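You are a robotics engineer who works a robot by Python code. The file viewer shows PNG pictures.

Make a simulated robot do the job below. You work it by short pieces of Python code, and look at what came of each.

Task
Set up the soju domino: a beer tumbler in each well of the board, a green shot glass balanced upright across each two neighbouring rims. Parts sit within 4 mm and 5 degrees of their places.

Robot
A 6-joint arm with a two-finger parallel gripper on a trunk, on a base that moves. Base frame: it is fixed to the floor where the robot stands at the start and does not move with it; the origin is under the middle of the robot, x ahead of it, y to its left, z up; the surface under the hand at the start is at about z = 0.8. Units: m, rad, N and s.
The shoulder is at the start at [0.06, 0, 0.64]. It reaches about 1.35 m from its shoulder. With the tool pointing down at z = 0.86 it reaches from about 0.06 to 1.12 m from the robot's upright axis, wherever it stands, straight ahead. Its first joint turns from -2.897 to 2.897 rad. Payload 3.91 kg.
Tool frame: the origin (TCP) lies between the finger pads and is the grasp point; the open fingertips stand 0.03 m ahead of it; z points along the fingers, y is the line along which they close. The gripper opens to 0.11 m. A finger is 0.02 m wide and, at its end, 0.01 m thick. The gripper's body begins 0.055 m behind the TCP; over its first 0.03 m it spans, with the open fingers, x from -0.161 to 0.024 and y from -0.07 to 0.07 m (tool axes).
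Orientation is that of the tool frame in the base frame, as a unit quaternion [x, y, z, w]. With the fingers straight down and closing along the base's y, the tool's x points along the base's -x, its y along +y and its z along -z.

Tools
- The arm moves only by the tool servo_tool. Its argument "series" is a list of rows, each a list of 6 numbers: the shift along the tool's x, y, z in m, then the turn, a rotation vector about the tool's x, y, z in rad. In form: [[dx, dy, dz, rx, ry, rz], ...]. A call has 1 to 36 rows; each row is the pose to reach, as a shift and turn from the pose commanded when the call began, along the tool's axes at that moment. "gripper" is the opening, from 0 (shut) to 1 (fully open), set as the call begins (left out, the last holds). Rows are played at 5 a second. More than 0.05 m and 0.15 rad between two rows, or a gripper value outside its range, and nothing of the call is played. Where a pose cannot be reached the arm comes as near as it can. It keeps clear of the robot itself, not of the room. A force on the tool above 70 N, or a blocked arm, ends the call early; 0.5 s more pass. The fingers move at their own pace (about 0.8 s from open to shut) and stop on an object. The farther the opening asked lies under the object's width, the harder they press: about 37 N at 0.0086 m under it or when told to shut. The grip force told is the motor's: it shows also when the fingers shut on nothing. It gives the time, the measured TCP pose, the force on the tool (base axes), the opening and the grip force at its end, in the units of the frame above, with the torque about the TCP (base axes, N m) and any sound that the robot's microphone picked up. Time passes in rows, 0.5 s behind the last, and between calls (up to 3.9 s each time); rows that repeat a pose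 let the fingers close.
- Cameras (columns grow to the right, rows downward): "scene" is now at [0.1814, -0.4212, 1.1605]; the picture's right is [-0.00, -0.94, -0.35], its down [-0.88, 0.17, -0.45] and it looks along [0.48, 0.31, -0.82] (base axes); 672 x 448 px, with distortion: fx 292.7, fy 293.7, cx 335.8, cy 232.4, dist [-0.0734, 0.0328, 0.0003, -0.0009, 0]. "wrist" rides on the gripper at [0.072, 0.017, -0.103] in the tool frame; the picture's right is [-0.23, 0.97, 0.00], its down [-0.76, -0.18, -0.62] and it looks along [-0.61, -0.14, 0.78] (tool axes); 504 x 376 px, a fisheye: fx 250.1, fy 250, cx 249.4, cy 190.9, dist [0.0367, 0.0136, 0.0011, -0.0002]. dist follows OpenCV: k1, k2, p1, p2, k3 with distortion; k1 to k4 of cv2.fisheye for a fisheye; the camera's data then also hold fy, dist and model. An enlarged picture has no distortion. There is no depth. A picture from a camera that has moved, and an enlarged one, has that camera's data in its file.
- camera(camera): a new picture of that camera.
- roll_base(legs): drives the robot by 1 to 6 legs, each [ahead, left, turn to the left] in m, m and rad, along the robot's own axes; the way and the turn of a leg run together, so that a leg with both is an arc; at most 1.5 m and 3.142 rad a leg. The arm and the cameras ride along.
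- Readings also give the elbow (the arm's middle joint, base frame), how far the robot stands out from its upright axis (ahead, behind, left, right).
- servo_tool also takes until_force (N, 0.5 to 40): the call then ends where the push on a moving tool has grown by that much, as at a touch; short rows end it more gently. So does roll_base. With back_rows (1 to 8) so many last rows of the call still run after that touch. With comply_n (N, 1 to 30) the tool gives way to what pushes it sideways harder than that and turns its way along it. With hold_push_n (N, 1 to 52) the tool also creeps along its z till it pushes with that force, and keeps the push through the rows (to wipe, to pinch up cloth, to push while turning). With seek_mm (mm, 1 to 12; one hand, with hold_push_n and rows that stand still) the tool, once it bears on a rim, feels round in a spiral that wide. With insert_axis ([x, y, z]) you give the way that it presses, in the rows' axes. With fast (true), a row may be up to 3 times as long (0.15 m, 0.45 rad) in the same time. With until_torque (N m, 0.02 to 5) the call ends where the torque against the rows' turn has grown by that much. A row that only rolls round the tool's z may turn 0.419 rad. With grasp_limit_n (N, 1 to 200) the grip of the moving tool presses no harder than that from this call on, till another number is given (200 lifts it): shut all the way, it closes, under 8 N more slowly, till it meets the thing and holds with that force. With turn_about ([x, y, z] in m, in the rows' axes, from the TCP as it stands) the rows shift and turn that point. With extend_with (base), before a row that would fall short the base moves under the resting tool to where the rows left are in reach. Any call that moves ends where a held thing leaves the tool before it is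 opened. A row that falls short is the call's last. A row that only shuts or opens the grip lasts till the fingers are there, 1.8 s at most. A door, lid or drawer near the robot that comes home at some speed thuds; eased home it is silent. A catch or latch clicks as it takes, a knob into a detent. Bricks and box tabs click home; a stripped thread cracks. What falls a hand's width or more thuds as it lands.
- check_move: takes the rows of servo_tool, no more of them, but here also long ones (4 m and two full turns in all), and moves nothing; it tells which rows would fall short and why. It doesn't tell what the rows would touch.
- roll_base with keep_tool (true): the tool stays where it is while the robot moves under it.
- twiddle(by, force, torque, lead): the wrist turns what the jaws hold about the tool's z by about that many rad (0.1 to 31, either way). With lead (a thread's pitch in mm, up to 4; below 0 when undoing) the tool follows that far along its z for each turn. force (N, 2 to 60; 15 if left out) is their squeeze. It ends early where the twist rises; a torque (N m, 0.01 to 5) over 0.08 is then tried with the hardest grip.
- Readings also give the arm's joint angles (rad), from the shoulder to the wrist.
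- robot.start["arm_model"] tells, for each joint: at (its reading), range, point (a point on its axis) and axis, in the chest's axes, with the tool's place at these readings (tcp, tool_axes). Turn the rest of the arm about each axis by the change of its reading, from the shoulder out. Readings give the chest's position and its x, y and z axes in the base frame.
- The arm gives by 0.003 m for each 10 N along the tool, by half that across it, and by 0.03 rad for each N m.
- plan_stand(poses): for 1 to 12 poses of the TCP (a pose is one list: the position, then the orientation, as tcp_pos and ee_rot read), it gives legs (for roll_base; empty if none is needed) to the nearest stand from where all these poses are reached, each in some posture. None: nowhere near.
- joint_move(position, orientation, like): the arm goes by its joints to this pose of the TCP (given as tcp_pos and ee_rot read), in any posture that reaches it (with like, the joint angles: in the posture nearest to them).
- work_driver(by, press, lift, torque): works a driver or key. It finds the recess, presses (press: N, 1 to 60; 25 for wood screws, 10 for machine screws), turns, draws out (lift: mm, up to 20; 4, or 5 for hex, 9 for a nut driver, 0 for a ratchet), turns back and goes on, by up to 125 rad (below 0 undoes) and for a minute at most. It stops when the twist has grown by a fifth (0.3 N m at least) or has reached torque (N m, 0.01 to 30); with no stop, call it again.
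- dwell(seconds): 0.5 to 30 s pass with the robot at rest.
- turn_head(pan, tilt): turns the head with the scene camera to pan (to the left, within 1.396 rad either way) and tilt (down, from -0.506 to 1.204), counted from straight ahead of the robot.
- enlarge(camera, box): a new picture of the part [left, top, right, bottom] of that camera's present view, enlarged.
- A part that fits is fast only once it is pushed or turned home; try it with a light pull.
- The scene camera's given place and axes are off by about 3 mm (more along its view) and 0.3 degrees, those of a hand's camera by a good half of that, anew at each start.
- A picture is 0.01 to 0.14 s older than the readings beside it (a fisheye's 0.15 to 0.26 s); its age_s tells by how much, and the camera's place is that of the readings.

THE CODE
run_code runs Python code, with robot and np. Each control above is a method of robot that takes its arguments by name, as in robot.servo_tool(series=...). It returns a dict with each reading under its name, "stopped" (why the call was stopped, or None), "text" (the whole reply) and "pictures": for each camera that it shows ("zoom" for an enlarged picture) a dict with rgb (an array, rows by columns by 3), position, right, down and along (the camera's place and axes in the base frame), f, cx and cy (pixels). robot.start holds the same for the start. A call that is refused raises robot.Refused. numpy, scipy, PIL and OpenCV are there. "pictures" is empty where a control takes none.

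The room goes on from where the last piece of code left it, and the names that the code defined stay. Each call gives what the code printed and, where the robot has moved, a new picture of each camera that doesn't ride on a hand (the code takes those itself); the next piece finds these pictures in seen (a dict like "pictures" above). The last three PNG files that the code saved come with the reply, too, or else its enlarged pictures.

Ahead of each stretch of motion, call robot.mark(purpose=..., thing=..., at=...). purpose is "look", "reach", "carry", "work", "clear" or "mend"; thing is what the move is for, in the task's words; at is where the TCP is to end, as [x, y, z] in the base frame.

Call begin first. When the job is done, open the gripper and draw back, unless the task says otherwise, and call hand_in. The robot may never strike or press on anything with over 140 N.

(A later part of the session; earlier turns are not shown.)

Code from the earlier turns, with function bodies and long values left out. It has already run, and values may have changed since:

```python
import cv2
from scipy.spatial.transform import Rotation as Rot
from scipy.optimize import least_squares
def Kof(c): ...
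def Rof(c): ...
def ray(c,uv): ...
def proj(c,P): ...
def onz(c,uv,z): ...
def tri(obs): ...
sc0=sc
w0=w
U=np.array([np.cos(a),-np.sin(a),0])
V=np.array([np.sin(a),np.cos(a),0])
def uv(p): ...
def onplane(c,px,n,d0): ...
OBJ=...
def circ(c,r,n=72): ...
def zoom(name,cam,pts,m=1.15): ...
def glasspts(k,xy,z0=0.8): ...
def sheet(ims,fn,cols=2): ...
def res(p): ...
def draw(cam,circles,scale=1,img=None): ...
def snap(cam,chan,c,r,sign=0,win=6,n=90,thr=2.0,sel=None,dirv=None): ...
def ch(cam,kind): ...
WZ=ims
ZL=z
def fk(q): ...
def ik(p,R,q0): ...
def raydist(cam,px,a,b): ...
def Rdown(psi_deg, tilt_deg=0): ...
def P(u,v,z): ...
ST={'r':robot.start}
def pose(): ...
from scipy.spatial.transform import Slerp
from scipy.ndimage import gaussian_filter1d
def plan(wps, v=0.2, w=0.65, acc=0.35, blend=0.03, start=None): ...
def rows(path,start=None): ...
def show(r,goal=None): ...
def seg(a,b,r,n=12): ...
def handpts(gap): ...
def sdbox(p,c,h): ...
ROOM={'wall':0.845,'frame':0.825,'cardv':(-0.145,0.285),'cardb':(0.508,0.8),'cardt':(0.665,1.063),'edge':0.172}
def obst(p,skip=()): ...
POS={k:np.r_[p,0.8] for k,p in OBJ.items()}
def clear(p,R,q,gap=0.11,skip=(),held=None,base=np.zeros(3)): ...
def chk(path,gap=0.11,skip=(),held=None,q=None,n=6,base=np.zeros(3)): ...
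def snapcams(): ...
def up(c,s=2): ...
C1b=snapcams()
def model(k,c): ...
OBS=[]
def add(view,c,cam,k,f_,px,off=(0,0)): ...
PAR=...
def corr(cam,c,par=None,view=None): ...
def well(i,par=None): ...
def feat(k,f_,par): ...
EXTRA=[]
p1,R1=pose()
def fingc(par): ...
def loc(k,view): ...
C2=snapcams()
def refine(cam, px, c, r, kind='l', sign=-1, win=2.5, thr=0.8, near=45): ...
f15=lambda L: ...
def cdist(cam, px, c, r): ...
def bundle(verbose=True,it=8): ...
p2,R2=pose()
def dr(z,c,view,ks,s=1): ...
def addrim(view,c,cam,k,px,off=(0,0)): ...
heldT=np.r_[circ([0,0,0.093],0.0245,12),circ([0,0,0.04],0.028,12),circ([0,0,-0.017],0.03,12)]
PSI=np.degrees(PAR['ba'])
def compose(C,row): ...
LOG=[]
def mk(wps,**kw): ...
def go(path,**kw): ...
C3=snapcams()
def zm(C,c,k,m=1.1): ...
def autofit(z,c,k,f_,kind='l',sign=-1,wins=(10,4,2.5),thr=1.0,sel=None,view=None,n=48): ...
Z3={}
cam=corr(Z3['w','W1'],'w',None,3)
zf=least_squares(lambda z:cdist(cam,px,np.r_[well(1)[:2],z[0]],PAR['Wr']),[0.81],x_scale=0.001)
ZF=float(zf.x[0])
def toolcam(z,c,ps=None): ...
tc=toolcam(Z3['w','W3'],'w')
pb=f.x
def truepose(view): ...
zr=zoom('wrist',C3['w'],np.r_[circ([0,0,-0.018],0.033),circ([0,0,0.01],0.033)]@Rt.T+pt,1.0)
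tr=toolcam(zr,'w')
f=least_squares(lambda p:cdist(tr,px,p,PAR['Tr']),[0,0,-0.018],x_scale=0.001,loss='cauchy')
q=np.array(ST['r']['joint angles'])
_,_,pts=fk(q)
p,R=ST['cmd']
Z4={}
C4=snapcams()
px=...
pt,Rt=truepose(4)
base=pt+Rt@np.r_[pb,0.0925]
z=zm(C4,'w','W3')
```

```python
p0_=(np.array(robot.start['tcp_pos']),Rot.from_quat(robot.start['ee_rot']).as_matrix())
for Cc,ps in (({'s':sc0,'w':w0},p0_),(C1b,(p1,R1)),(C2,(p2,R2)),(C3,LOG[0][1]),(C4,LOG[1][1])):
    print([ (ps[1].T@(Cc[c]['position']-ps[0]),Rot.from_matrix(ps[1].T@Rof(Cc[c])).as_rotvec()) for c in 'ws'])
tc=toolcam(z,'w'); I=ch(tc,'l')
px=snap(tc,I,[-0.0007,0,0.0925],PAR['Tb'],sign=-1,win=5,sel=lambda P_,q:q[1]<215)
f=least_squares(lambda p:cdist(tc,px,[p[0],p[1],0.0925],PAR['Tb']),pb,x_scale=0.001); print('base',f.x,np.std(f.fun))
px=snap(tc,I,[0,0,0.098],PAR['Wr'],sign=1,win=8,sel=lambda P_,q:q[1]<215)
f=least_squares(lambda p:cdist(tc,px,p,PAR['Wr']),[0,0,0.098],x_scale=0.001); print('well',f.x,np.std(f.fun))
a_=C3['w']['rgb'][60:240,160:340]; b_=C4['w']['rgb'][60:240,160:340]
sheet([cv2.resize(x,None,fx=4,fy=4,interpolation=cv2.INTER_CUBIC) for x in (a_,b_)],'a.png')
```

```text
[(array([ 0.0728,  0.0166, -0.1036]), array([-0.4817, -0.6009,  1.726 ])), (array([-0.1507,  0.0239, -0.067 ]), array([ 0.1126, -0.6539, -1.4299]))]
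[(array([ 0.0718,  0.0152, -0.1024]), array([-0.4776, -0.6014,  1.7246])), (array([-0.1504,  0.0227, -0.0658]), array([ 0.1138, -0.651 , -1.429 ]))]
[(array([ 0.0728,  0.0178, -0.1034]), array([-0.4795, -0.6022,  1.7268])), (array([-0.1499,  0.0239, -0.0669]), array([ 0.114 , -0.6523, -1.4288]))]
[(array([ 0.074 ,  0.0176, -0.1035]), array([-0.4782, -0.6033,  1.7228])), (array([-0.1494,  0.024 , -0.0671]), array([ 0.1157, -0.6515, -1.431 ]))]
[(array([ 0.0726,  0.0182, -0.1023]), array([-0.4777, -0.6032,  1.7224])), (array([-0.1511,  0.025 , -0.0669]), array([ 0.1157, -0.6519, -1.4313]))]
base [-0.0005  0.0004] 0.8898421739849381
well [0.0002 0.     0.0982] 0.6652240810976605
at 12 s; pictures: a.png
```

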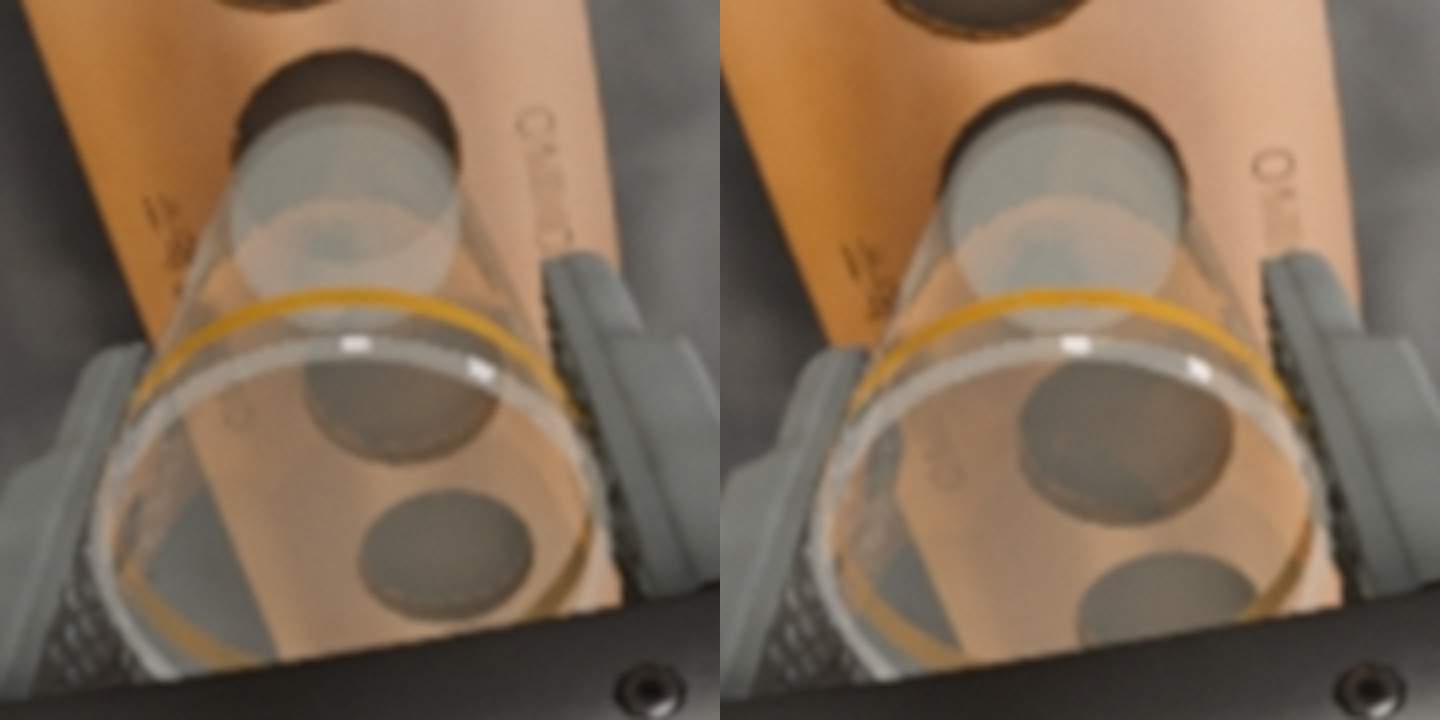

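```python
MT=np.array([0.0724,0.017,-0.103]); MR=Rot.from_rotvec([-0.4789,-0.6022,1.7245]).as_matrix()
def campose(cw=None):
    cw=robot.camera(camera='wrist')['pictures']['wrist'] if cw is None else cw
    R=Rof(cw)@MR.T; return cw['position']-R@MT,R
p1,R1=campose(C1b['w']); bundle(False); print({k:np.round(PAR[k],4) for k in('zt','zb','pitch','B','ms','mw','v0','v1','v2','v3','v4','Th','Sh')})
print([campose(c_['w'])[0] for c_ in (C1b,C2,C3,C4)])
def down(steps,**kw):
    p,R=ST['cmd']; return go([(p-[0,0,d/1000],R) for d in np.cumsum(steps)],**kw)
r=down([2,3,3,2.5,2,1.5,1.2,1.2,1.2,1.2,1.2],until_force=2.5)
print(campose()[0])
C5=snapcams(); z=zm(C5,'w','W3'); sheet([z['rgb'],C5['w']['rgb']],'a.png')
```

```text
{'zt': np.float64(0.7969), 'zb': np.float64(0.8212), 'pitch': np.float64(0.0631), 'B': array([ 0.2581, -0.4172]), 'ms': array([ 0.0011,  0.003 ,  0.0003,  0.005 ,  0.0074, -0.0008]), 'mw': array([ 0.0007,  0.0005,  0.0005,  0.0001, -0.0014,  0.0004]), 'v0': array([ 0.0001, -0.0008,  0.0004,  0.0031,  0.0001,  0.0032]), 'v1': array([ 0.0003,  0.0002, -0.0009,  0.0011, -0.0007,  0.0006]), 'v2': array([ 0.0007,  0.    ,  0.0003, -0.0007,  0.001 ,  0.0003]), 'v3': array([-0.0004, -0.    ,  0.    ,  0.0017, -0.0004, -0.0036]), 'v4': array([-0.0008,  0.0006,  0.0002, -0.0013, -0.0038, -0.0009]), 'Th': np.float64(0.1104), 'Sh': np.float64(0.0546)}
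[array([ 0.4559, -0.4293,  1.0122]), array([ 0.4521, -0.4322,  0.891 ]), array([ 0.2479, -0.4463,  0.9451]), array([ 0.2473, -0.448 ,  0.9177])]
t 14.7 stopped stopped in row 9: the force on the tool changed by as much as was asked; the commanded pose now lies on the row's line, as far along as the tool got tcp [ 0.2481 -0.4461  0.9038] uv [ 0.3707 -0.3509  0.9038] z-axis [-0.0024  0.0032 -1.    ] psi 73.4 F [0.6, -0.1, -1.4] T [0.01, -0.01, 0.0] gap 0.0588 grip 18.6
   joints allow a turn about the tool's z of [5.411, -0.524]
   stopped in row 9 the force on the tool changed by as much as was asked; the commanded pose now lies on the row's line, as far along as the tool got
   err mm [-0.0108  1.2066  4.8   ] rot [ 0.0032  0.0024 -0.0042]
[ 0.2478 -0.4475  0.9048]
at 15 s; pictures: scene, a.png
```

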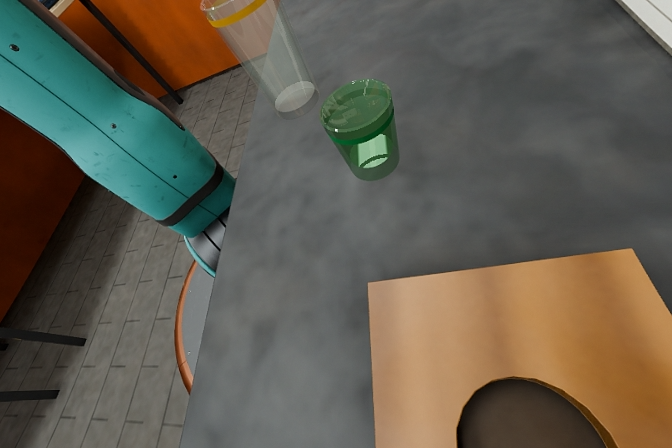

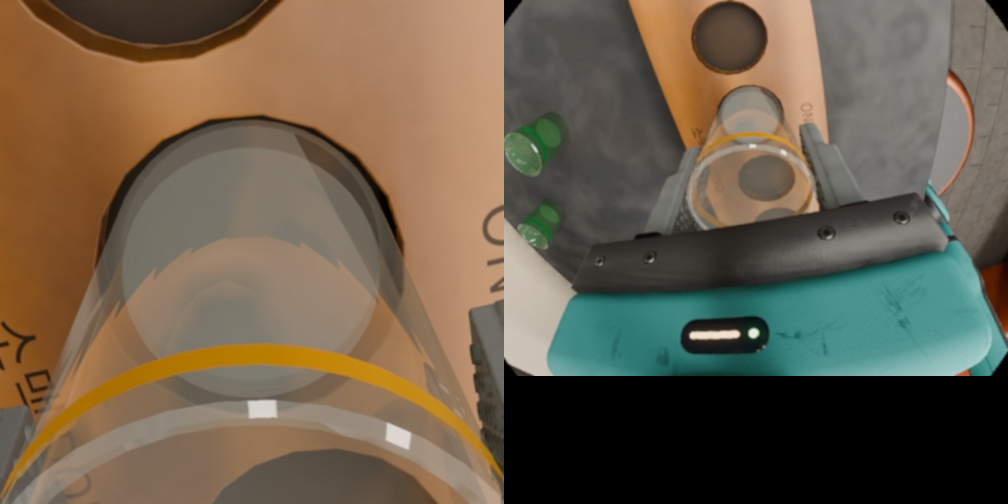

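```python
ST['cmd']=(np.array([0.2481,-0.4473,0.9045]),Rdown(PSI))
s0=corr(sc0,'s',None,0); s1=corr(C1b['s'],'s',None,1); w1=corr(C1b['w'],'w',None,1); zl=corr(ZL,'s',None,0); s2=corr(C2['s'],'s',None,2)
for uw in (0.84,0.85,0.86,0.87,0.88):
    print(uw,uv(onplane(s1,[(0,154),(200,88),(465,0)],U,uw))[:,2],uv(onplane(s1,[(0,93),(205,0)],U,uw))[:,2],'| start',uv(onplane(zl,[(0,194),(246,103)],U,uw))[:,2],uv(onplane(zl,[(0,152),(300,30)],U,uw))[:,2],uv(onplane(corr(WZ[1],'w',None,0),[(0,134),(270,139)],U,uw))[:,2])
zt=PAR['zt']
print('card bottom',uv(onz(s0,[(167,193),(338,203)],zt)),uv(onz(w1,[(346,27)],zt)))
print('plate',uv(onz(s1,[(65.5,357),(350,391)],zt+0.003)),uv(onz(s2,[(274,386)],zt+0.003)))
print('top-left',uv(onplane(s0,(89,33),V,0.272)),'right edge',uv(onplane(s0,(303,0),V,-0.149)),uv(onplane(w1,[(400,140),(415,194)],V,-0.149)))
for z_ in (1.05,1.06,1.07): print(uv(onz(w1,np.array([(920,525),(1005,505)])/2,z_)))
ims=[robot.enlarge(camera='wrist',box=b)['pictures']['zoom'] for b in ([400,220,504,376],[0,236,140,376])]; WZ2=ims
sheet([i['rgb'] for i in ims],'a.png')
```

```text
0.84 [1.0106 1.0096 1.0107] [1.0423 1.0422] | start [1.0059 1.0047] [1.0406 1.0356] [1.0029 1.0023]
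0.85 [1.0056 1.0046 1.0058] [1.0398 1.0396] | start [1.003  1.0019] [1.0384 1.0333] [1.0003 0.9997]
0.86 [1.0007 0.9995 1.0008] [1.0373 1.0371] | start [1.0002 0.999 ] [1.0363 1.031 ] [0.9977 0.9971]
0.87 [0.9957 0.9945 0.9959] [1.0347 1.0345] | start [0.9974 0.9962] [1.0341 1.0287] [0.9951 0.9945]
0.88 [0.9908 0.9895 0.9909] [1.0322 1.032 ] | start [0.9946 0.9933] [1.0319 1.0265] [0.9925 0.9919]
card bottom [[ 0.5081  0.2831  0.7969]
 [ 0.511  -0.1466  0.7969]] [[ 0.5073 -0.147   0.7969]]
plate [[ 0.6987  0.2719  0.7999]
 [ 0.7004 -0.1474  0.7999]] [[ 0.7001 -0.147   0.7999]]
top-left [[0.6574 0.272  1.062 ]] right edge [[ 0.6396 -0.149   1.0264]] [[ 0.5871 -0.149   0.9457]
 [ 0.6134 -0.149   0.9842]]
[[ 0.6137 -0.1487  1.05  ]
 [ 0.6168 -0.1059  1.05  ]]
[[ 0.5946 -0.1663  1.06  ]
 [ 0.5973 -0.1302  1.06  ]]
[[ 0.5755 -0.1839  1.07  ]
 [ 0.5777 -0.1544  1.07  ]]
at 15 s; pictures: a.png
```

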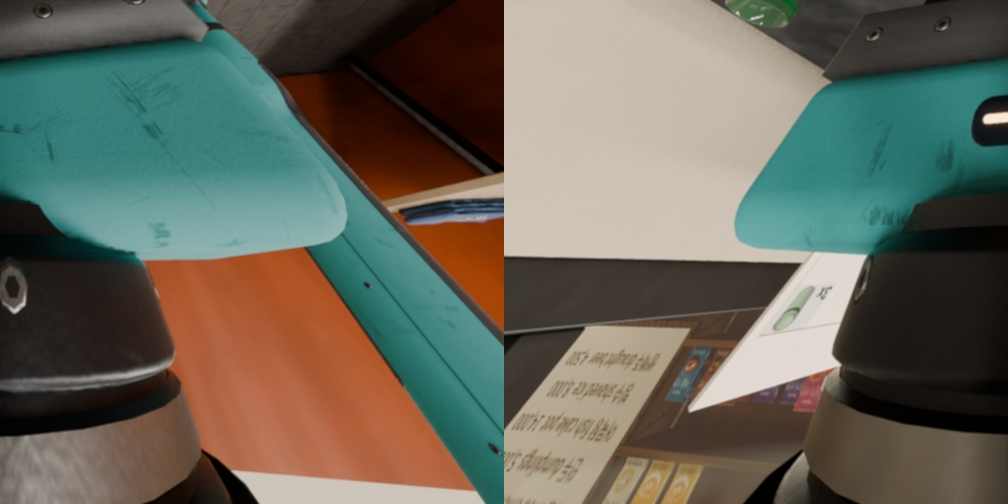

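```python
print('card corner',uv(onplane(corr(WZ2[1],'w'),(184,411),V,-0.147)))
tcw=toolcam(WZ2[1],'w',campose()); tcw0=toolcam(WZ2[0],'w',campose())
print('wrist radii',[tuple(map(float,raydist(tcw,p,np.zeros(3),np.array([0,0,-1.])))) for p in [(329,355),(300,455),(255,500)]],[tuple(map(float,raydist(tcw0,p,np.zeros(3),np.array([0,0,-1.])))) for p in [(175,355),(203,452),(260,500)]])
print('teal corners',onplane(tcw,[(231,230),(330,85)],np.array([1.,0,0]),0.02),onplane(tcw0,[(346,220),(220,55)],np.array([1.,0,0]),0.02))
ROOM.update(wall=0.865,frame=0.858,cardv=(-0.148,0.28),cardb=(0.508,0.797),cardt=(0.661,1.063),edge=0.175)
for k in OBJ: POS[k]=np.r_[PAR[k],zt]
POS['T1']=np.r_[well(3)[:2],ZF]
print(uv(POS['T2']))
for b in [(0,0),(0,-0.2),(-0.03,-0.3),(-0.03,-0.45)]:
    base=P(b[0],b[1],0); best=[]
    for psi in range(20,80,8):
        for tilt in range(10,75,10):
            q,e,o=clear(np.r_[PAR['T2'],0.893],Rdown(psi,tilt),np.array([0.5,0.2,0,1.8,0.6,1.2,-1.6]),0.085,skip=['T2'],base=base)
            m=sorted(o.items(),key=lambda x:x[1])[:5]; best.append((m[0][1],psi,tilt,[('-'.join(k),round(d,3)) for k,d in m],np.round(q,2)))
    print(b)
    for x in sorted(best,key=lambda x:-x[0])[:3]: print('  ',x[1:])
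```

```text
card corner [[ 0.6591 -0.147   1.0629]]
wrist radii [(0.109, 0.031), (0.115, 0.03), (0.117, 0.033)] [(0.109, 0.031), (0.115, 0.03), (0.117, 0.034)]
teal corners [[ 0.02   -0.0523 -0.0981]
 [ 0.02   -0.0514 -0.0737]] [[ 0.02    0.052  -0.0983]
 [ 0.02    0.0538 -0.0767]]
[[ 0.7599 -0.0829  0.7969]]
(0, 0)
   (36, 60, [('head-card', 0.012), ('fore-card', 0.014), ('wrist-card', 0.017), ('upper-table', 0.018), ('body-card', 0.029)], array([ 0.69,  0.16,  0.  ,  1.91,  1.19,  1.13, -1.92]))
   (44, 60, [('upper-table', 0.012), ('head-card', 0.018), ('fore-card', 0.02), ('wrist-card', 0.034), ('body-card', 0.034)], array([ 0.7 ,  0.2 ,  0.  ,  1.86,  1.14,  1.25, -1.96]))
   (52, 50, [('upper-table', 0.008), ('fore-card', 0.009), ('head-card', 0.029), ('upper-T3', 0.032), ('wrist-card', 0.037)], array([ 0.67,  0.22,  0.  ,  1.77,  0.92,  1.31, -1.91]))
(0, -0.2)
   (44, 50, [('fore-card', 0.02), ('wrist-card', 0.021), ('upper-table', 0.024), ('head-card', 0.026), ('body-card', 0.033)], array([ 0.37,  0.12,  0.  ,  1.91,  1.01,  0.96, -1.68]))
   (52, 50, [('upper-table', 0.018), ('fore-card', 0.028), ('head-card', 0.029), ('wrist-card', 0.037), ('body-card', 0.038)], array([ 0.38,  0.15,  0.  ,  1.87,  0.99,  1.08, -1.76]))
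   (44, 60, [('head-card', 0.018), ('upper-table', 0.022), ('wrist-card', 0.034), ('body-card', 0.034), ('fore-card', 0.037)], array([ 0.4 ,  0.13,  0.  ,  1.96,  1.24,  1.  , -1.87]))
(-0.03, -0.3)
   (60, 50, [('upper-table', 0.031), ('head-card', 0.033), ('head-wall', 0.04), ('fore-card', 0.042), ('body-wall', 0.043)], array([ 0.24,  0.23,  0.  ,  1.76,  0.98,  1.1 , -1.74]))
   (52, 50, [('head-card', 0.029), ('fore-card', 0.035), ('wrist-card', 0.037), ('body-card', 0.038), ('upper-table', 0.038)], array([ 0.23,  0.2 ,  0.  ,  1.8 ,  1.  ,  0.98, -1.66]))
   (60, 60, [('head-card', 0.027), ('upper-table', 0.029), ('cam-S2', 0.033), ('body-wall', 0.044), ('head-wall', 0.046)], array([ 0.27,  0.24,  0.  ,  1.81,  1.18,  1.14, -1.89]))
(-0.03, -0.45)
   (52, 50, [('head-card', 0.029), ('upper-table', 0.032), ('wrist-card', 0.037), ('body-card', 0.038), ('head-wall', 0.042)], array([ 0.02,  0.24,  0.  ,  1.75,  0.99,  0.82, -1.51]))
   (60, 50, [('upper-table', 0.026), ('head-card', 0.033), ('head-wall', 0.04), ('body-wall', 0.043), ('body-card', 0.044)], array([ 0.03,  0.27,  0.  ,  1.71,  0.99,  0.95, -1.6 ]))
   (60, 60, [('upper-table', 0.025), ('head-card', 0.027), ('cam-S2', 0.033), ('body-wall', 0.044), ('head-wall', 0.046)], array([ 0.06,  0.27,  0.  ,  1.76,  1.23,  0.96, -1.8 ]))
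at 15 s; pictures: none, as the robot has not moved
```

```python
s3=corr(C3['s'],'s',None,3)
print('orange floor line',uv(onz(s3,[(0,322),(97,172),(155,105),(240,72)],0)),'legs',uv(onz(s3,[(94,343),(68,394),(186,107)],0)))
print('table legs',uv(onz(w0,np.array([(392,95),(268,120),(885,172),(858,178)])/2,0)))
p,R=ST['cmd']; t3=np.r_[PAR['T3'],0.8905]
path=mk([(np.r_[p[:2],0.985],R),(np.r_[t3[:2],0.985],R),(t3,R)],blend=0.04)
qq=chk(path,0.088,n=8); print('elbow',uv(fk(qq)[2][3]))
print(robot.check_move(series=rows(path,ST['cmd']))['text'])
```

```text
orange floor line [[-2.3147  0.1489  0.    ]
 [-2.144   1.3405  0.    ]
 [-1.7802  2.011   0.    ]
 [-0.8546  1.9824  0.    ]] legs [[-1.3339 -0.0142  0.    ]
 [-1.3753 -0.2399  0.    ]
 [-1.3348  1.7797  0.    ]]
table legs [[ 0.2249 -0.6526  0.    ]
 [ 0.277  -0.9613  0.    ]
 [ 0.2187  0.663   0.    ]
 [ 0.2575  0.5757  0.    ]]
18 rows [(('fing', 'T1'), (0.013, 0)), (('fing', 'T3'), (0.015, 17)), (('body', 'T3'), (0.038, 17)), (('head', 'T3'), (0.038, 17)), (('body', 'T1'), (0.045, 0)), (('head', 'T1'), (0.045, 0)), (('wrist', 'T3'), (0.058, 17)), (('fing', 'table'), (0.06, 17))]
  q end [ 0.0759 -0.7413  0.      2.4199  0.0008  1.464  -1.3616] max dq [0.192  0.0604 0.     0.0625 0.0002 0.0626 0.192 ]
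elbow [[-0.2991 -0.064   1.1079]]
every row is in reach
at 15 s; pictures: scene
```

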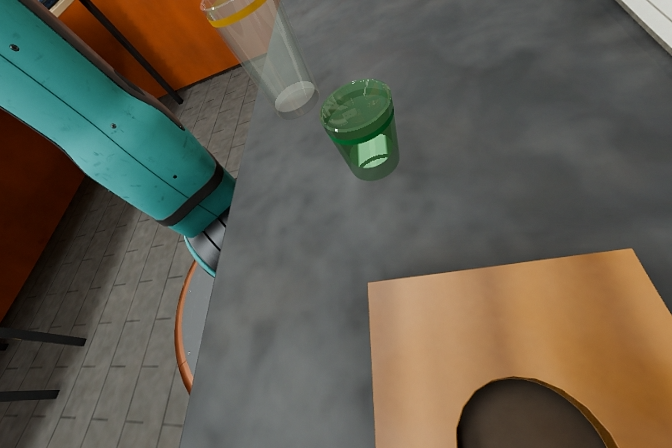

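```python
def plan(wps,v=0.2,w=0.65,acc=0.35,blend=0.03,start=None,dec=0.12,tail=True):
    p0,R0=start if start is not None else pose()
    ps=np.array([p0]+[x[0] for x in wps]); Rs=Rot.from_matrix([R0]+[x[1] for x in wps])
    L=np.maximum(np.linalg.norm(np.diff(ps,axis=0),axis=1),(Rs[:-1].inv()*Rs[1:]).magnitude()*v/w)+1e-6
    S=np.r_[0,np.cumsum(L)]; n=max(int(S[-1]/0.0002),50); s=np.linspace(0,S[-1],n)
    X=np.stack([np.interp(s,S,ps[:,i]) for i in range(3)],1); Q=Slerp(S,Rs)(np.clip(s,0,S[-1])).as_quat()
    for i in range(1,n):
        if Q[i]@Q[i-1]<0: Q[i]*=-1
    Y=np.c_[X,Q]
    if len(wps)>1:
        Yp=np.r_[2*Y[0]-Y[:0:-1],Y,2*Y[-1]-Y[-2::-1]]
        Y=gaussian_filter1d(Yp,blend/2/(s[1]-s[0]),axis=0)[n-1:2*n-1]
    X=Y[:,:3];RR=Rot.from_quat(Y[:,3:])
    ds=np.maximum(np.linalg.norm(np.diff(X,axis=0),axis=1),(RR[:-1].inv()*RR[1:]).magnitude()*v/w)+1e-9
    s=np.r_[0,np.cumsum(ds)]; sm=(s[1:]+s[:-1])/2; rem=s[-1]-sm
    vv=np.minimum(v,np.minimum(np.sqrt(2*acc*sm),np.sqrt(2*dec*rem)))
    if tail: vv=np.minimum(vv,0.004+5*rem)
    t=np.r_[0,np.cumsum(ds/vv)]
    N=int(np.ceil(t[-1]/0.2)); tt=np.linspace(0,t[-1],N+1)[1:]
    Xo=np.stack([np.interp(tt,t,X[:,i]) for i in range(3)],1); Ro=Slerp(t,RR)(np.clip(tt,0,t[-1])).as_matrix()
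    return list(zip(Xo,Ro))
def mark(purpose,thing,at): robot.mark(purpose=purpose,thing=thing,at=[round(float(x),4) for x in at])
p,R=ST['cmd']; t3=np.r_[PAR['T3'],0.8905]
mark('clear','beer tumbler',p)
r=go([ST['cmd']],gripper=0.82)
assert r['finger_gap']>0.08
path=mk([(np.r_[p[:2],0.988],R),(np.r_[t3[:2],0.985],R),(t3,R)],blend=0.04,v=0.17); chk(path,0.09)
mark('reach','beer tumbler',t3)
r=go(path)
C6=snapcams(); z=zm(C6,'w','T3'); sheet([dr(z,'w',None,['T3']),C6['w']['rgb']],'a.png'); print(campose()[0])
```

```text
t 15.2 stopped None tcp [ 0.2486 -0.4463  0.9038] uv [ 0.3712 -0.351   0.9038] z-axis [-0.002  0.006 -1.   ] psi 73.4 F [-0.2, -0.4, -0.8] T [0.01, 0.01, -0.01] gap 0.0903 grip 0.0
   mean force [-0.28, 0.07, -0.47]
   joints allow a turn about the tool's z of [5.411, -0.524]
   err mm [ 0.5  1.  -0.7] rot [ 0.006   0.002  -0.0042]
23 rows [(('fing', 'T1'), (0.014, 0)), (('fing', 'T3'), (0.016, 22)), (('body', 'T3'), (0.038, 22)), (('head', 'T3'), (0.038, 22)), (('body', 'T1'), (0.044, 0)), (('head', 'T1'), (0.045, 0))]
  q end [ 0.0759 -0.7413  0.      2.4199  0.0008  1.464  -1.3616] max dq [0.1617 0.0526 0.     0.05   0.0002 0.0601 0.1617]
t 21.0 stopped None tcp [ 0.2422 -0.0124  0.8912] uv [0.2347 0.061  0.8912] z-axis [-0.0024  0.0032 -1.    ] psi 73.4 F [0.7, -0.1, -0.6] T [0.0, 0.01, -0.01] gap 0.0903 grip 0.0
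   joints allow a turn about the tool's z of [4.363, -1.571]
   err mm [-0.772   0.4231  0.7   ] rot [ 0.0032  0.0024 -0.0042]
[ 0.242  -0.013   0.8908]
at 21 s; pictures: scene, a.png
```

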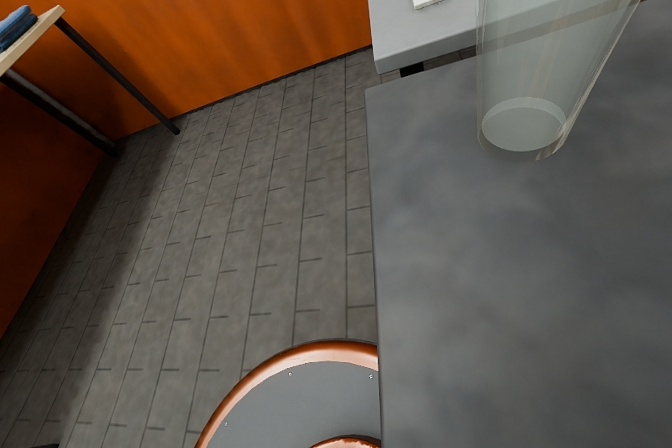

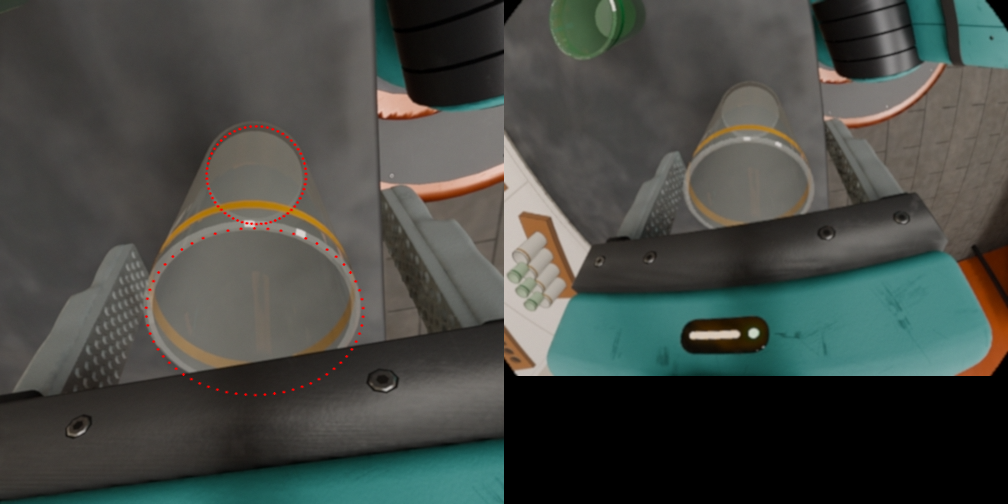

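```python
def toolcam(z,c,ps=None):
    p,R=campose() if ps is None else ps; cam=corr(z,c); o=dict(cam)
    o.update(position=R.T@(cam['position']-p),right=R.T@cam['right'],down=R.T@cam['down'],along=R.T@cam['along']); return o
def truepose(view):
    cw=robot.camera(camera='wrist')['pictures']['wrist']; p,R=campose(cw); e=PAR[f'v{view}']; D=Rot.from_rotvec(e[3:]).as_matrix()
    return cw['position']+e[:3]+D@(p-cw['position']),D@R
def vis(Cw):
    cam=corr(Cw,'w')
    def s_(P_,q):
        x,y=proj(cam,P_)[0]; return 3<y<244-(x-90)*0.155-2 and 3<x<500
    return s_
def obs(C,view,items):
    ims=[]
    for it in items:
        c,k=it[:2]; z=zm(C,c,k); sel=it[2] if len(it)>2 else (vis(C['w']) if c=='w' else None)
        px=autofit(z,c,k,'top',sign=1,sel=sel) if k[0]=='W' else autofit(z,c,k,'rim',sel=sel)
        add(view,c,z,k,'top' if k[0]=='W' else 'rim',px[::2] if len(px)>24 else px); ims.append((z,c,k))
    return ims
ims=obs(C6,6,[('w','T3'),('w','S3')])
z=zoom('scene',corr(C6['s'],'s'),circ(*feat('T4','base',PAR)),1.6)
bundle(False); print({k:np.round(PAR[k],4) for k in('zt','zb','pitch','B','ms','mw','v6','T3','S3','Th','Sh')})
pt,Rt=truepose(6); off=Rt.T@(feat('T3','rim',PAR)[0]-pt); print('rim in tool',off)
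sheet([dr(z_,c,6,[k]) for z_,c,k in ims]+[dr(z,'s',6,['T4']),z['rgb']],'a.png'); Z6=z
```

```text
w T3 rim shift mm [-0.57 -2.45 -0.4 ] 30
w S3 rim shift mm [-0.25 -0.89 -0.28] 23
{'zt': np.float64(0.7969), 'zb': np.float64(0.8211), 'pitch': np.float64(0.063), 'B': array([ 0.2582, -0.4174]), 'ms': array([ 0.0012,  0.0032,  0.0003,  0.005 ,  0.0075, -0.0005]), 'mw': array([ 0.0007,  0.0006,  0.0007,  0.0004, -0.0016,  0.0006]), 'v6': array([-0.0001,  0.0007,  0.001 , -0.0001,  0.0003, -0.0015]), 'T3': array([ 0.243 , -0.0137]), 'S3': array([ 0.2847, -0.1356]), 'Th': np.float64(0.1102), 'Sh': np.float64(0.0545)}
rim in tool [ 0.001  -0.0013 -0.0153]
at 21 s; pictures: a.png
```

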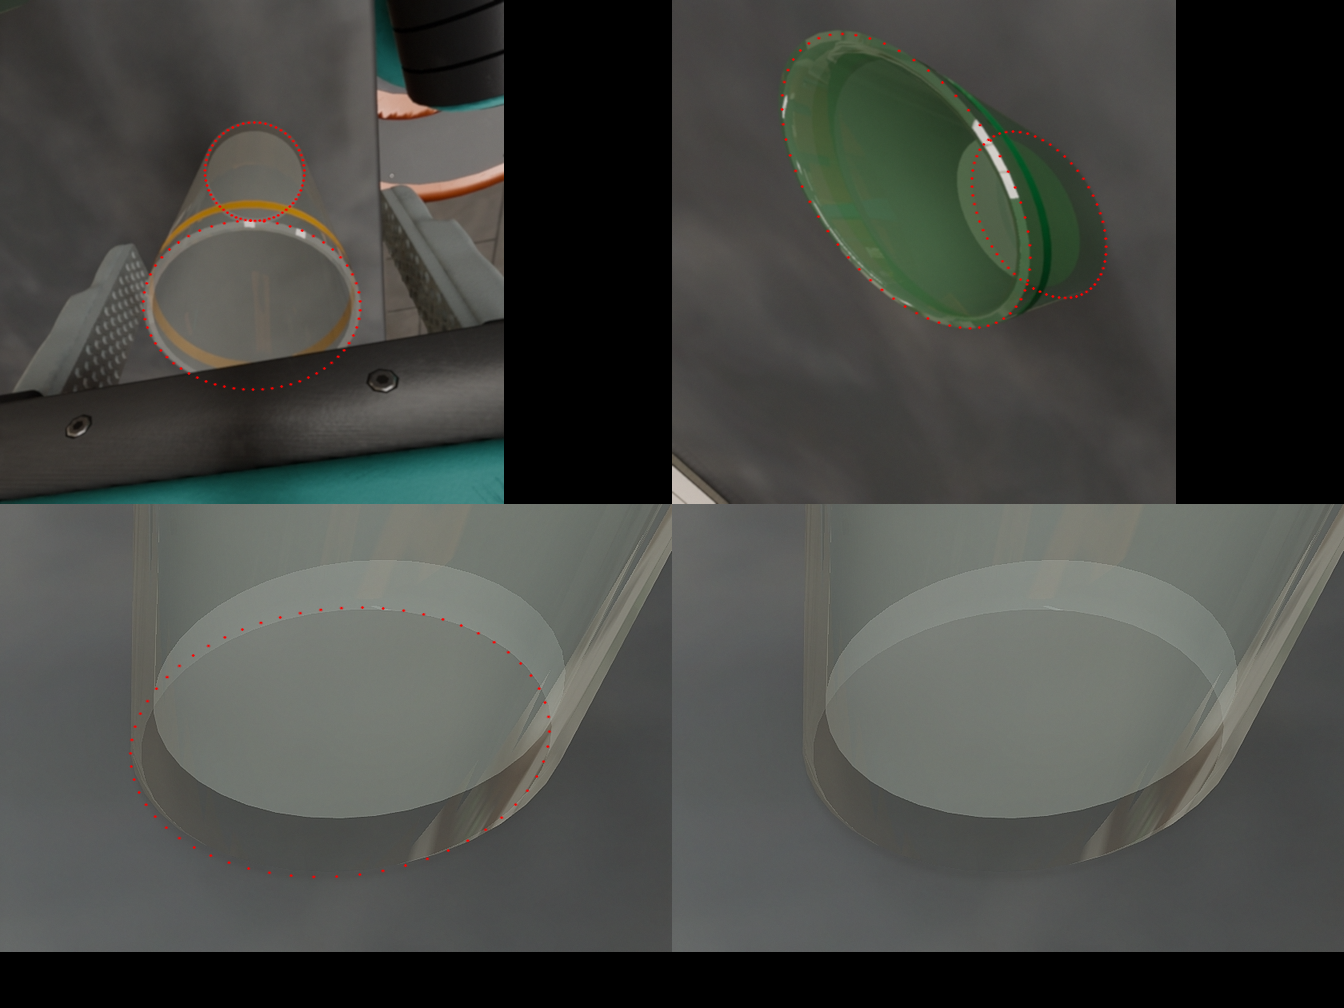

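```python
add(6,'s',Z6,'T4','base',[(805,765),(835,822),(890,856),(990,875),(1080,863),(1160,830)],(672,504))
r=go([compose(ST['cmd'],[0.0008,-0.001,0,0,0,0])],gripper=0.0)
assert 0.055<r['finger_gap']<0.062
p,R=ST['cmd']; w2=well(2); RD=np.array([np.cos(PAR['ba']),np.sin(PAR['ba']),0])
end=np.r_[w2[:2],0.9205]+RD*0.0005
path=mk([(np.r_[p[:2],0.972],R),(np.r_[w2[:2],0.968]+RD*0.014,R),(end,R)],blend=0.04,v=0.17); chk(path,0.06,skip=['T3'],held=heldT)
mark('carry','beer tumbler',np.r_[w2[:2],0.906])
r=go(path)
def align(C,k,zb=0.0945):
    z=zm(C,'w',k); tc=toolcam(z,'w'); I=ch(tc,'l'); p,R=campose(); w_=R.T@(well(int(k[1]))-p); b=np.array([0,0,zb])
    for win in (8,3):
        px=snap(tc,I,w_,PAR['Wr'],sign=1,win=win,sel=lambda P_,q:P_[0]-w_[0]>0.005)
        f=least_squares(lambda p:cdist(tc,px,[p[0],p[1],w_[2]],PAR['Wr']),w_[:2],x_scale=0.001,loss='cauchy'); w_[:2]=f.x; e1=np.std(f.fun)
        px=snap(tc,I,b,PAR['Tb'],sign=-1,win=win,sel=lambda P_,q:P_[0]-b[0]>0.01)
        f=least_squares(lambda p:cdist(tc,px,[p[0],p[1],zb],PAR['Tb']),b[:2],x_scale=0.001,loss='cauchy'); b[:2]=f.x; e2=np.std(f.fun)
    print('well in tool',w_,'base in tool',b,'fit',e1,e2,'shift world mm',R@(w_-b)*1000)
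    sheet([z['rgb'],draw(tc,[(w_,PAR['Wr']),(b,PAR['Tb'])]),C['w']['rgb']],'a.png'); return R@(w_-b)
C7=snapcams(); d=align(C7,'W2')
```

```text
t 22.4 stopped None tcp [ 0.2436 -0.0142  0.8899] uv [0.2366 0.0597 0.8899] z-axis [ 0.0004  0.0028 -1.    ] psi 73.5 F [-0.1, -0.4, 0.6] T [0.02, 0.03, -0.01] gap 0.0602 grip 0.7
   joints allow a turn about the tool's z of [4.363, -1.571]
   err mm [-0.1065 -0.3279 -0.6   ] rot [ 0.0028 -0.0004 -0.003 ]
20 rows [(('held', 'table'), (0.005, 0)), (('held', 'T1'), (0.005, 19)), (('held', 'S3'), (0.024, 7)), (('fing', 'T1'), (0.031, 19)), (('body', 'T1'), (0.054, 19)), (('fing', 'table'), (0.068, 0))]
  q end [ 1.0812 -0.2476  0.      2.0874 -0.0004  1.303  -2.3667] max dq [0.1572 0.0503 0.     0.0576 0.0002 0.0539 0.1572]
t 27.8 stopped None tcp [ 0.2673 -0.3871  0.9201] uv [ 0.3713 -0.2889  0.9201] z-axis [ 0.0004  0.0028 -1.    ] psi 73.6 F [-0.4, 0.2, -1.6] T [0.01, 0.03, -0.01] gap 0.0584 grip 18.6
   joints allow a turn about the tool's z of [5.236, -0.524]
   err mm [ 0.0808 -0.4227 -0.4   ] rot [ 0.0028 -0.0004 -0.0014]
well in tool [-0.0004  0.0003  0.0989] base in tool [ 0.0009 -0.0001  0.0945] fit 0.7509581339517045 0.8849958935265501 shift world mm [-0.0149  1.4452 -4.3548]
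at 28 s; pictures: scene, a.png
```

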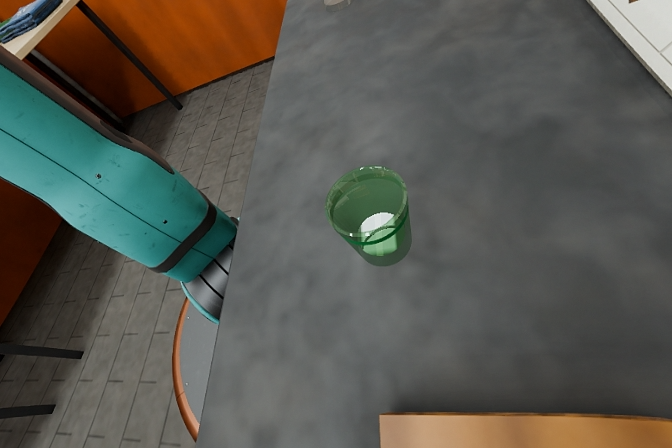

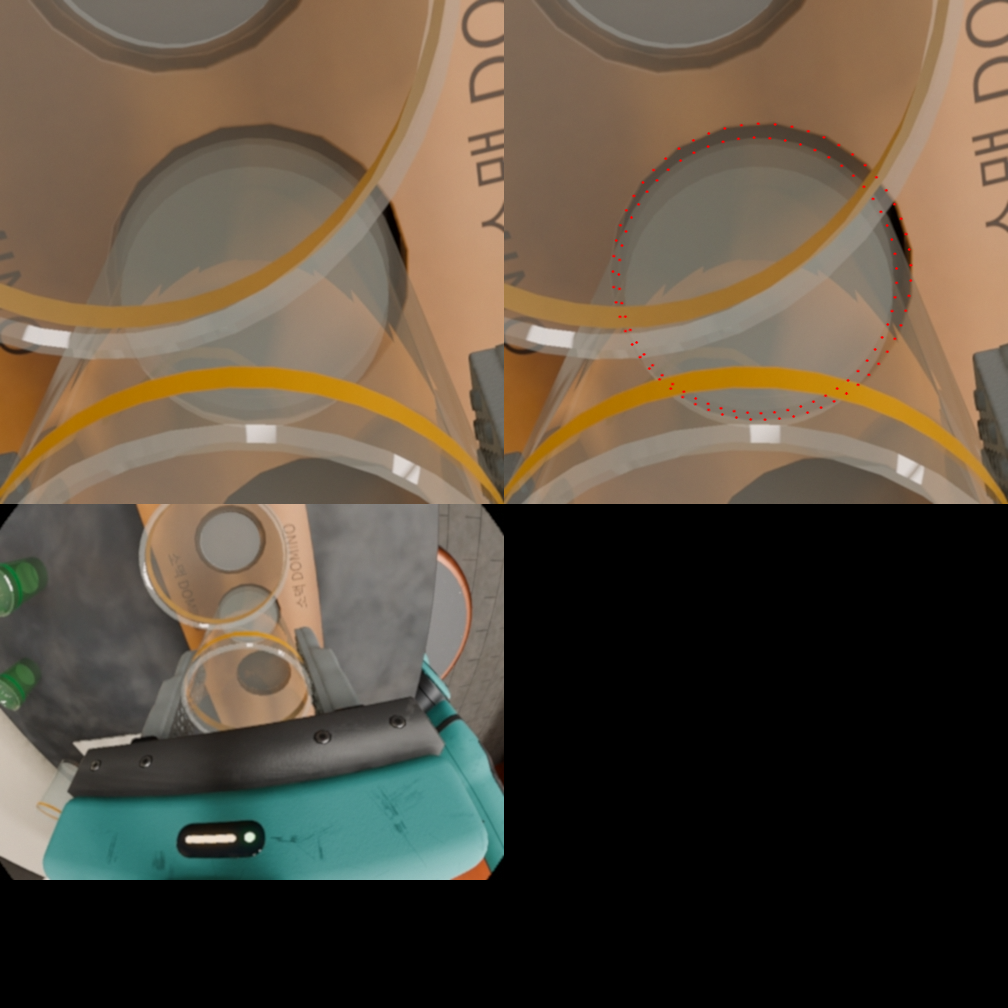

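```python
PAR['zf']=0.811; PAR['T1p']=well(3)[:2].copy()
EXTRA.append(lambda par:np.array([(par['zb']-par['zf']-0.010)/0.0007]))
ims=obs(C7,7,[('w','T1p'),('s','S3')])
z=zm(C7,'w','W3'); px=autofit(z,'w','W3','top',sign=1); add(7,'w',z,'W3','top',px[::2])
bundle(False); print({k:np.round(PAR[k],4) for k in('zt','zb','zf','pitch','B','mw','v7','T4','S3')},'T1 off mm',(PAR['T1p']-well(3)[:2])*1000)
def down(steps,shift=(0,0),**kw):
    p,R=ST['cmd']; sh=np.r_[shift[:2],0]; path=[(p+sh*min(1,(i+1)/2)-[0,0,d/1000],R) for i,d in enumerate(np.cumsum(steps))]
    r=go(path,**kw)
    if r['stopped'] is not None:
        zc=(campose()[0][2]+pose()[0][2])/2; ST['cmd']=(np.r_[path[-1][0][:2],zc],R); print('z at touch',zc)
    return r
r=down([1.5,2,3,3,2.5,1.5,1.2,1.2,1.2,1.2,1.2],shift=(0,0.0012),until_force=2.5)
C8=snapcams(); z=zm(C8,'w','W2'); sheet([z['rgb'],C8['w']['rgb']],'a.png')
```

```text
w T1p rim shift mm [0.57 3.18 0.12] 30
s S3 rim shift mm [-0.28 -0.37 -0.1 ] 30
w W3 top shift mm [-0.1   2.12  0.18] 45
{'zt': np.float64(0.797), 'zb': np.float64(0.821), 'zf': np.float64(0.8128), 'pitch': np.float64(0.0631), 'B': array([ 0.2583, -0.4172]), 'mw': array([ 0.0008,  0.0005,  0.0005,  0.0005, -0.0019,  0.0003]), 'v7': array([ 0.0002, -0.0007,  0.0017, -0.0028,  0.0009, -0.0016]), 'T4': array([0.3673, 0.2548]), 'S3': array([ 0.2847, -0.1357])} T1 off mm [0.6125 1.745 ]
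t 30.4 stopped stopped in row 11: the force on the tool changed by as much as was asked; the commanded pose now lies on the row's line, as far along as the tool got tcp [ 0.2681 -0.3853  0.9042] uv [ 0.3715 -0.2869  0.9042] z-axis [ 0.0004  0.0028 -1.    ] psi 73.6 F [-0.2, 0.2, 0.1] T [-0.06, 0.01, -0.06] gap 0.0584 grip 19.0
   joints allow a turn about the tool's z of [5.236, -0.524]
   stopped in row 11 the force on the tool changed by as much as was asked; the commanded pose now lies on the row's line, as far along as the tool got
   err mm [0.8808 0.1773 3.2   ] rot [ 0.0028 -0.0004 -0.0014]
z at touch 0.9043917419344802
at 30 s; pictures: scene, a.png
```

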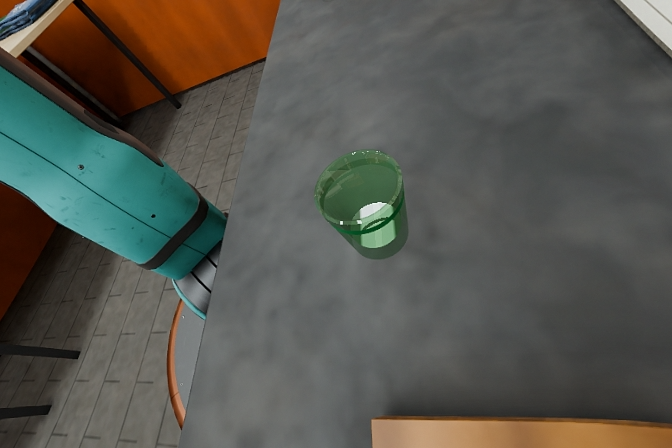

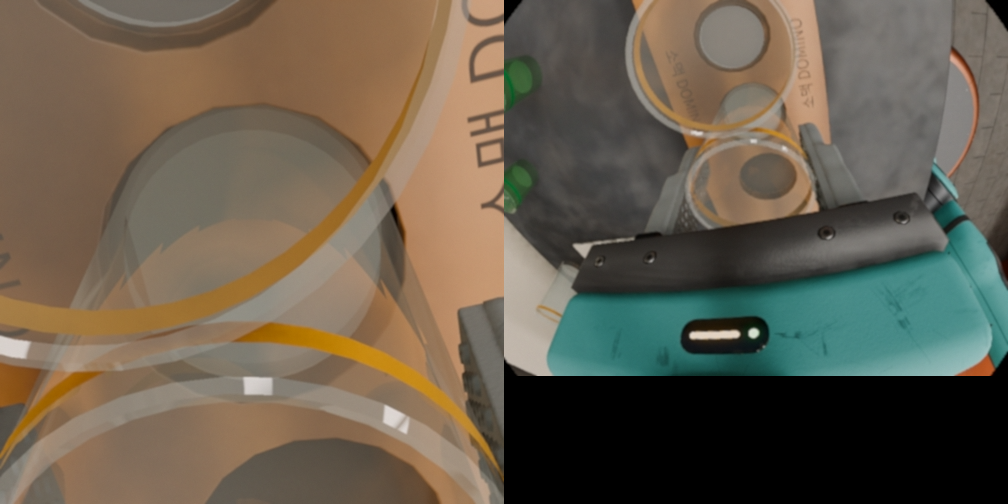

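```python
POS['T3']=np.r_[well(2)[:2],0.811]; POS['T4']=np.r_[PAR['T4'],PAR['zt']]
p,R=ST['cmd']; t4=np.r_[PAR['T4'],0.8905]; R4=Rdown(35)
path=mk([(np.r_[p[:2],0.988],R),(np.r_[t4[:2],0.985],R4),(t4,R4)],blend=0.04,v=0.18); chk(path,0.09,n=8)
print(robot.check_move(series=rows(path,ST['cmd']))['text'])
mark('clear','beer tumbler',p)
r=go([ST['cmd']],gripper=0.82)
assert r['finger_gap']>0.075
mark('reach','beer tumbler',t4)
r=go(path)
C9=snapcams(); ims=obs(C9,9,[('w','T4')]); bundle(False)
pt,Rt=truepose(9); off=Rt.T@(feat('T4','rim',PAR)[0]-pt); print('rim in tool',off,PAR['v9'])
sheet([dr(z_,c,9,[k]) for z_,c,k in ims]+[C9['w']['rgb']],'a.png')
```

```text
28 rows [(('fing', 'T3'), (0.015, 1)), (('fing', 'T4'), (0.016, 27)), (('body', 'T4'), (0.037, 27)), (('head', 'T4'), (0.038, 27)), (('fing', 'T1'), (0.04, 0)), (('body', 'T3'), (0.045, 0)), (('body', 'T1'), (0.046, 0)), (('head', 'T3'), (0.046, 0))]
  q end [-0.6914 -0.3108  0.      2.1915  0.0013  1.261   0.0801] max dq [0.1347 0.0474 0.     0.0538 0.0002 0.0638 0.1719]
every row is in reach
t 31.1 stopped None tcp [ 0.2677 -0.3864  0.9056] uv [ 0.3714 -0.2881  0.9056] z-axis [ 0.0004  0.0028 -1.    ] psi 73.6 F [-0.1, 1.4, 0.6] T [-0.01, -0.01, 0.01] gap 0.0905 grip 0.0
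   mean force [-0.29, 0.32, -0.06]
   joints allow a turn about the tool's z of [5.236, -0.524]
   err mm [ 0.4808 -0.9227  1.2083] rot [ 0.0028 -0.0004 -0.0014]
t 37.7 stopped None tcp [0.367  0.2552 0.8909] uv [0.2734 0.3537 0.8909] z-axis [-0.0019 -0.0006 -1.    ] psi 35.3 F [0.3, 0.1, 0.2] T [0.02, 0.0, -0.02] gap 0.0905 grip 0.1
   joints allow a turn about the tool's z of [2.793, -2.967]
   err mm [-0.3006  0.394   0.4   ] rot [-0.0006  0.0019  0.0048]
w T4 rim shift mm [-0.1  -3.19  0.03] 31
rim in tool [ 0.0017 -0.0023 -0.0161] [ 0.      0.0011  0.0001  0.0004 -0.0001  0.0003]
at 38 s; pictures: scene, a.png
```

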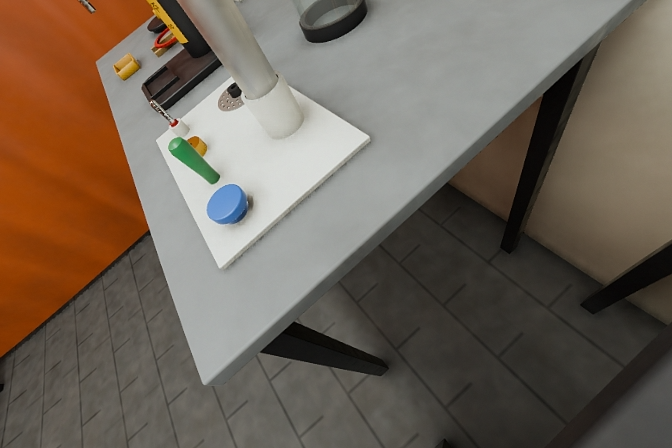

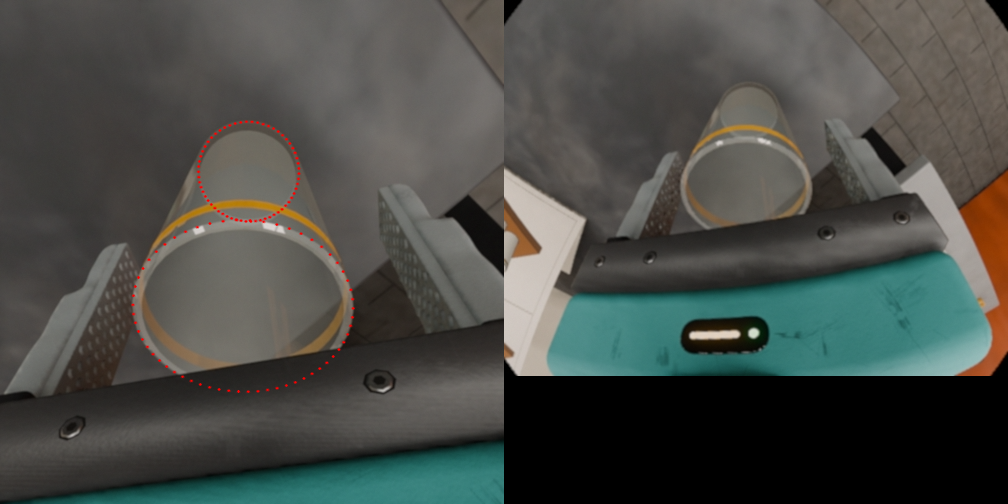

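```python
r=go([compose(ST['cmd'],[0.0013*s_,-0.0021*s_,0,0,0,0]) for s_ in (0.5,0.8,0.95,1,1)],gripper=0.0)
assert 0.055<r['finger_gap']<0.062
p,R=ST['cmd']; w1_=well(1); RB=Rdown(PSI)
end=np.r_[w1_[:2],0.9205]+RD*0.0015
path=mk([(np.r_[p[:2],0.972],R),(np.r_[w1_[:2],0.970]+RD*0.016,RB),(end,RB)],blend=0.04,v=0.18); chk(path,0.06,skip=['T4'],held=heldT)
assert r['grip_force']>5
mark('carry','beer tumbler',np.r_[w1_[:2],0.905])
r=go(path)
C10=snapcams(); d=align(C10,'W1',0.094)
```

```text
t 39.2 stopped None tcp [0.368  0.253  0.8922] uv [0.275  0.3519 0.8922] z-axis [-0.0012  0.0038 -1.    ] psi 35.0 F [-0.3, 0.3, 0.2] T [-0.01, 0.03, -0.04] gap 0.0585 grip 14.1
   joints allow a turn about the tool's z of [2.793, -2.967]
   err mm [0.5598 0.6599 1.7   ] rot [0.0038 0.0012 0.0004]
25 rows [(('held', 'table'), (0.005, 0)), (('held', 'T3'), (0.006, 24)), (('held', 'S3'), (0.025, 14)), (('fing', 'T3'), (0.031, 24)), (('body', 'T3'), (0.055, 24)), (('fing', 'table'), (0.068, 0))]
  q end [ 0.9682 -0.3248  0.      2.147  -0.0002  1.3207 -2.2537] max dq [0.1306 0.0427 0.     0.0527 0.0001 0.0634 0.1724]
t 44.8 stopped None tcp [ 0.2845 -0.3249  0.9221] uv [ 0.369  -0.2244  0.9221] z-axis [-0.0012  0.0016 -1.    ] psi 73.6 F [0.5, -0.7, -2.3] T [0.01, 0.04, -0.03] gap 0.0587 grip 18.5
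   joints allow a turn about the tool's z of [5.236, -0.698]
   err mm [-0.6577  0.4101  1.6   ] rot [ 0.0016  0.0012 -0.0014]
well in tool [ 0.0016 -0.0002  0.1005] base in tool [ 0.0004 -0.0005  0.094 ] fit 0.739653547831903 0.9472402892911282 shift world mm [-0.5788 -1.0885 -6.5102]
at 45 s; pictures: scene, a.png
```

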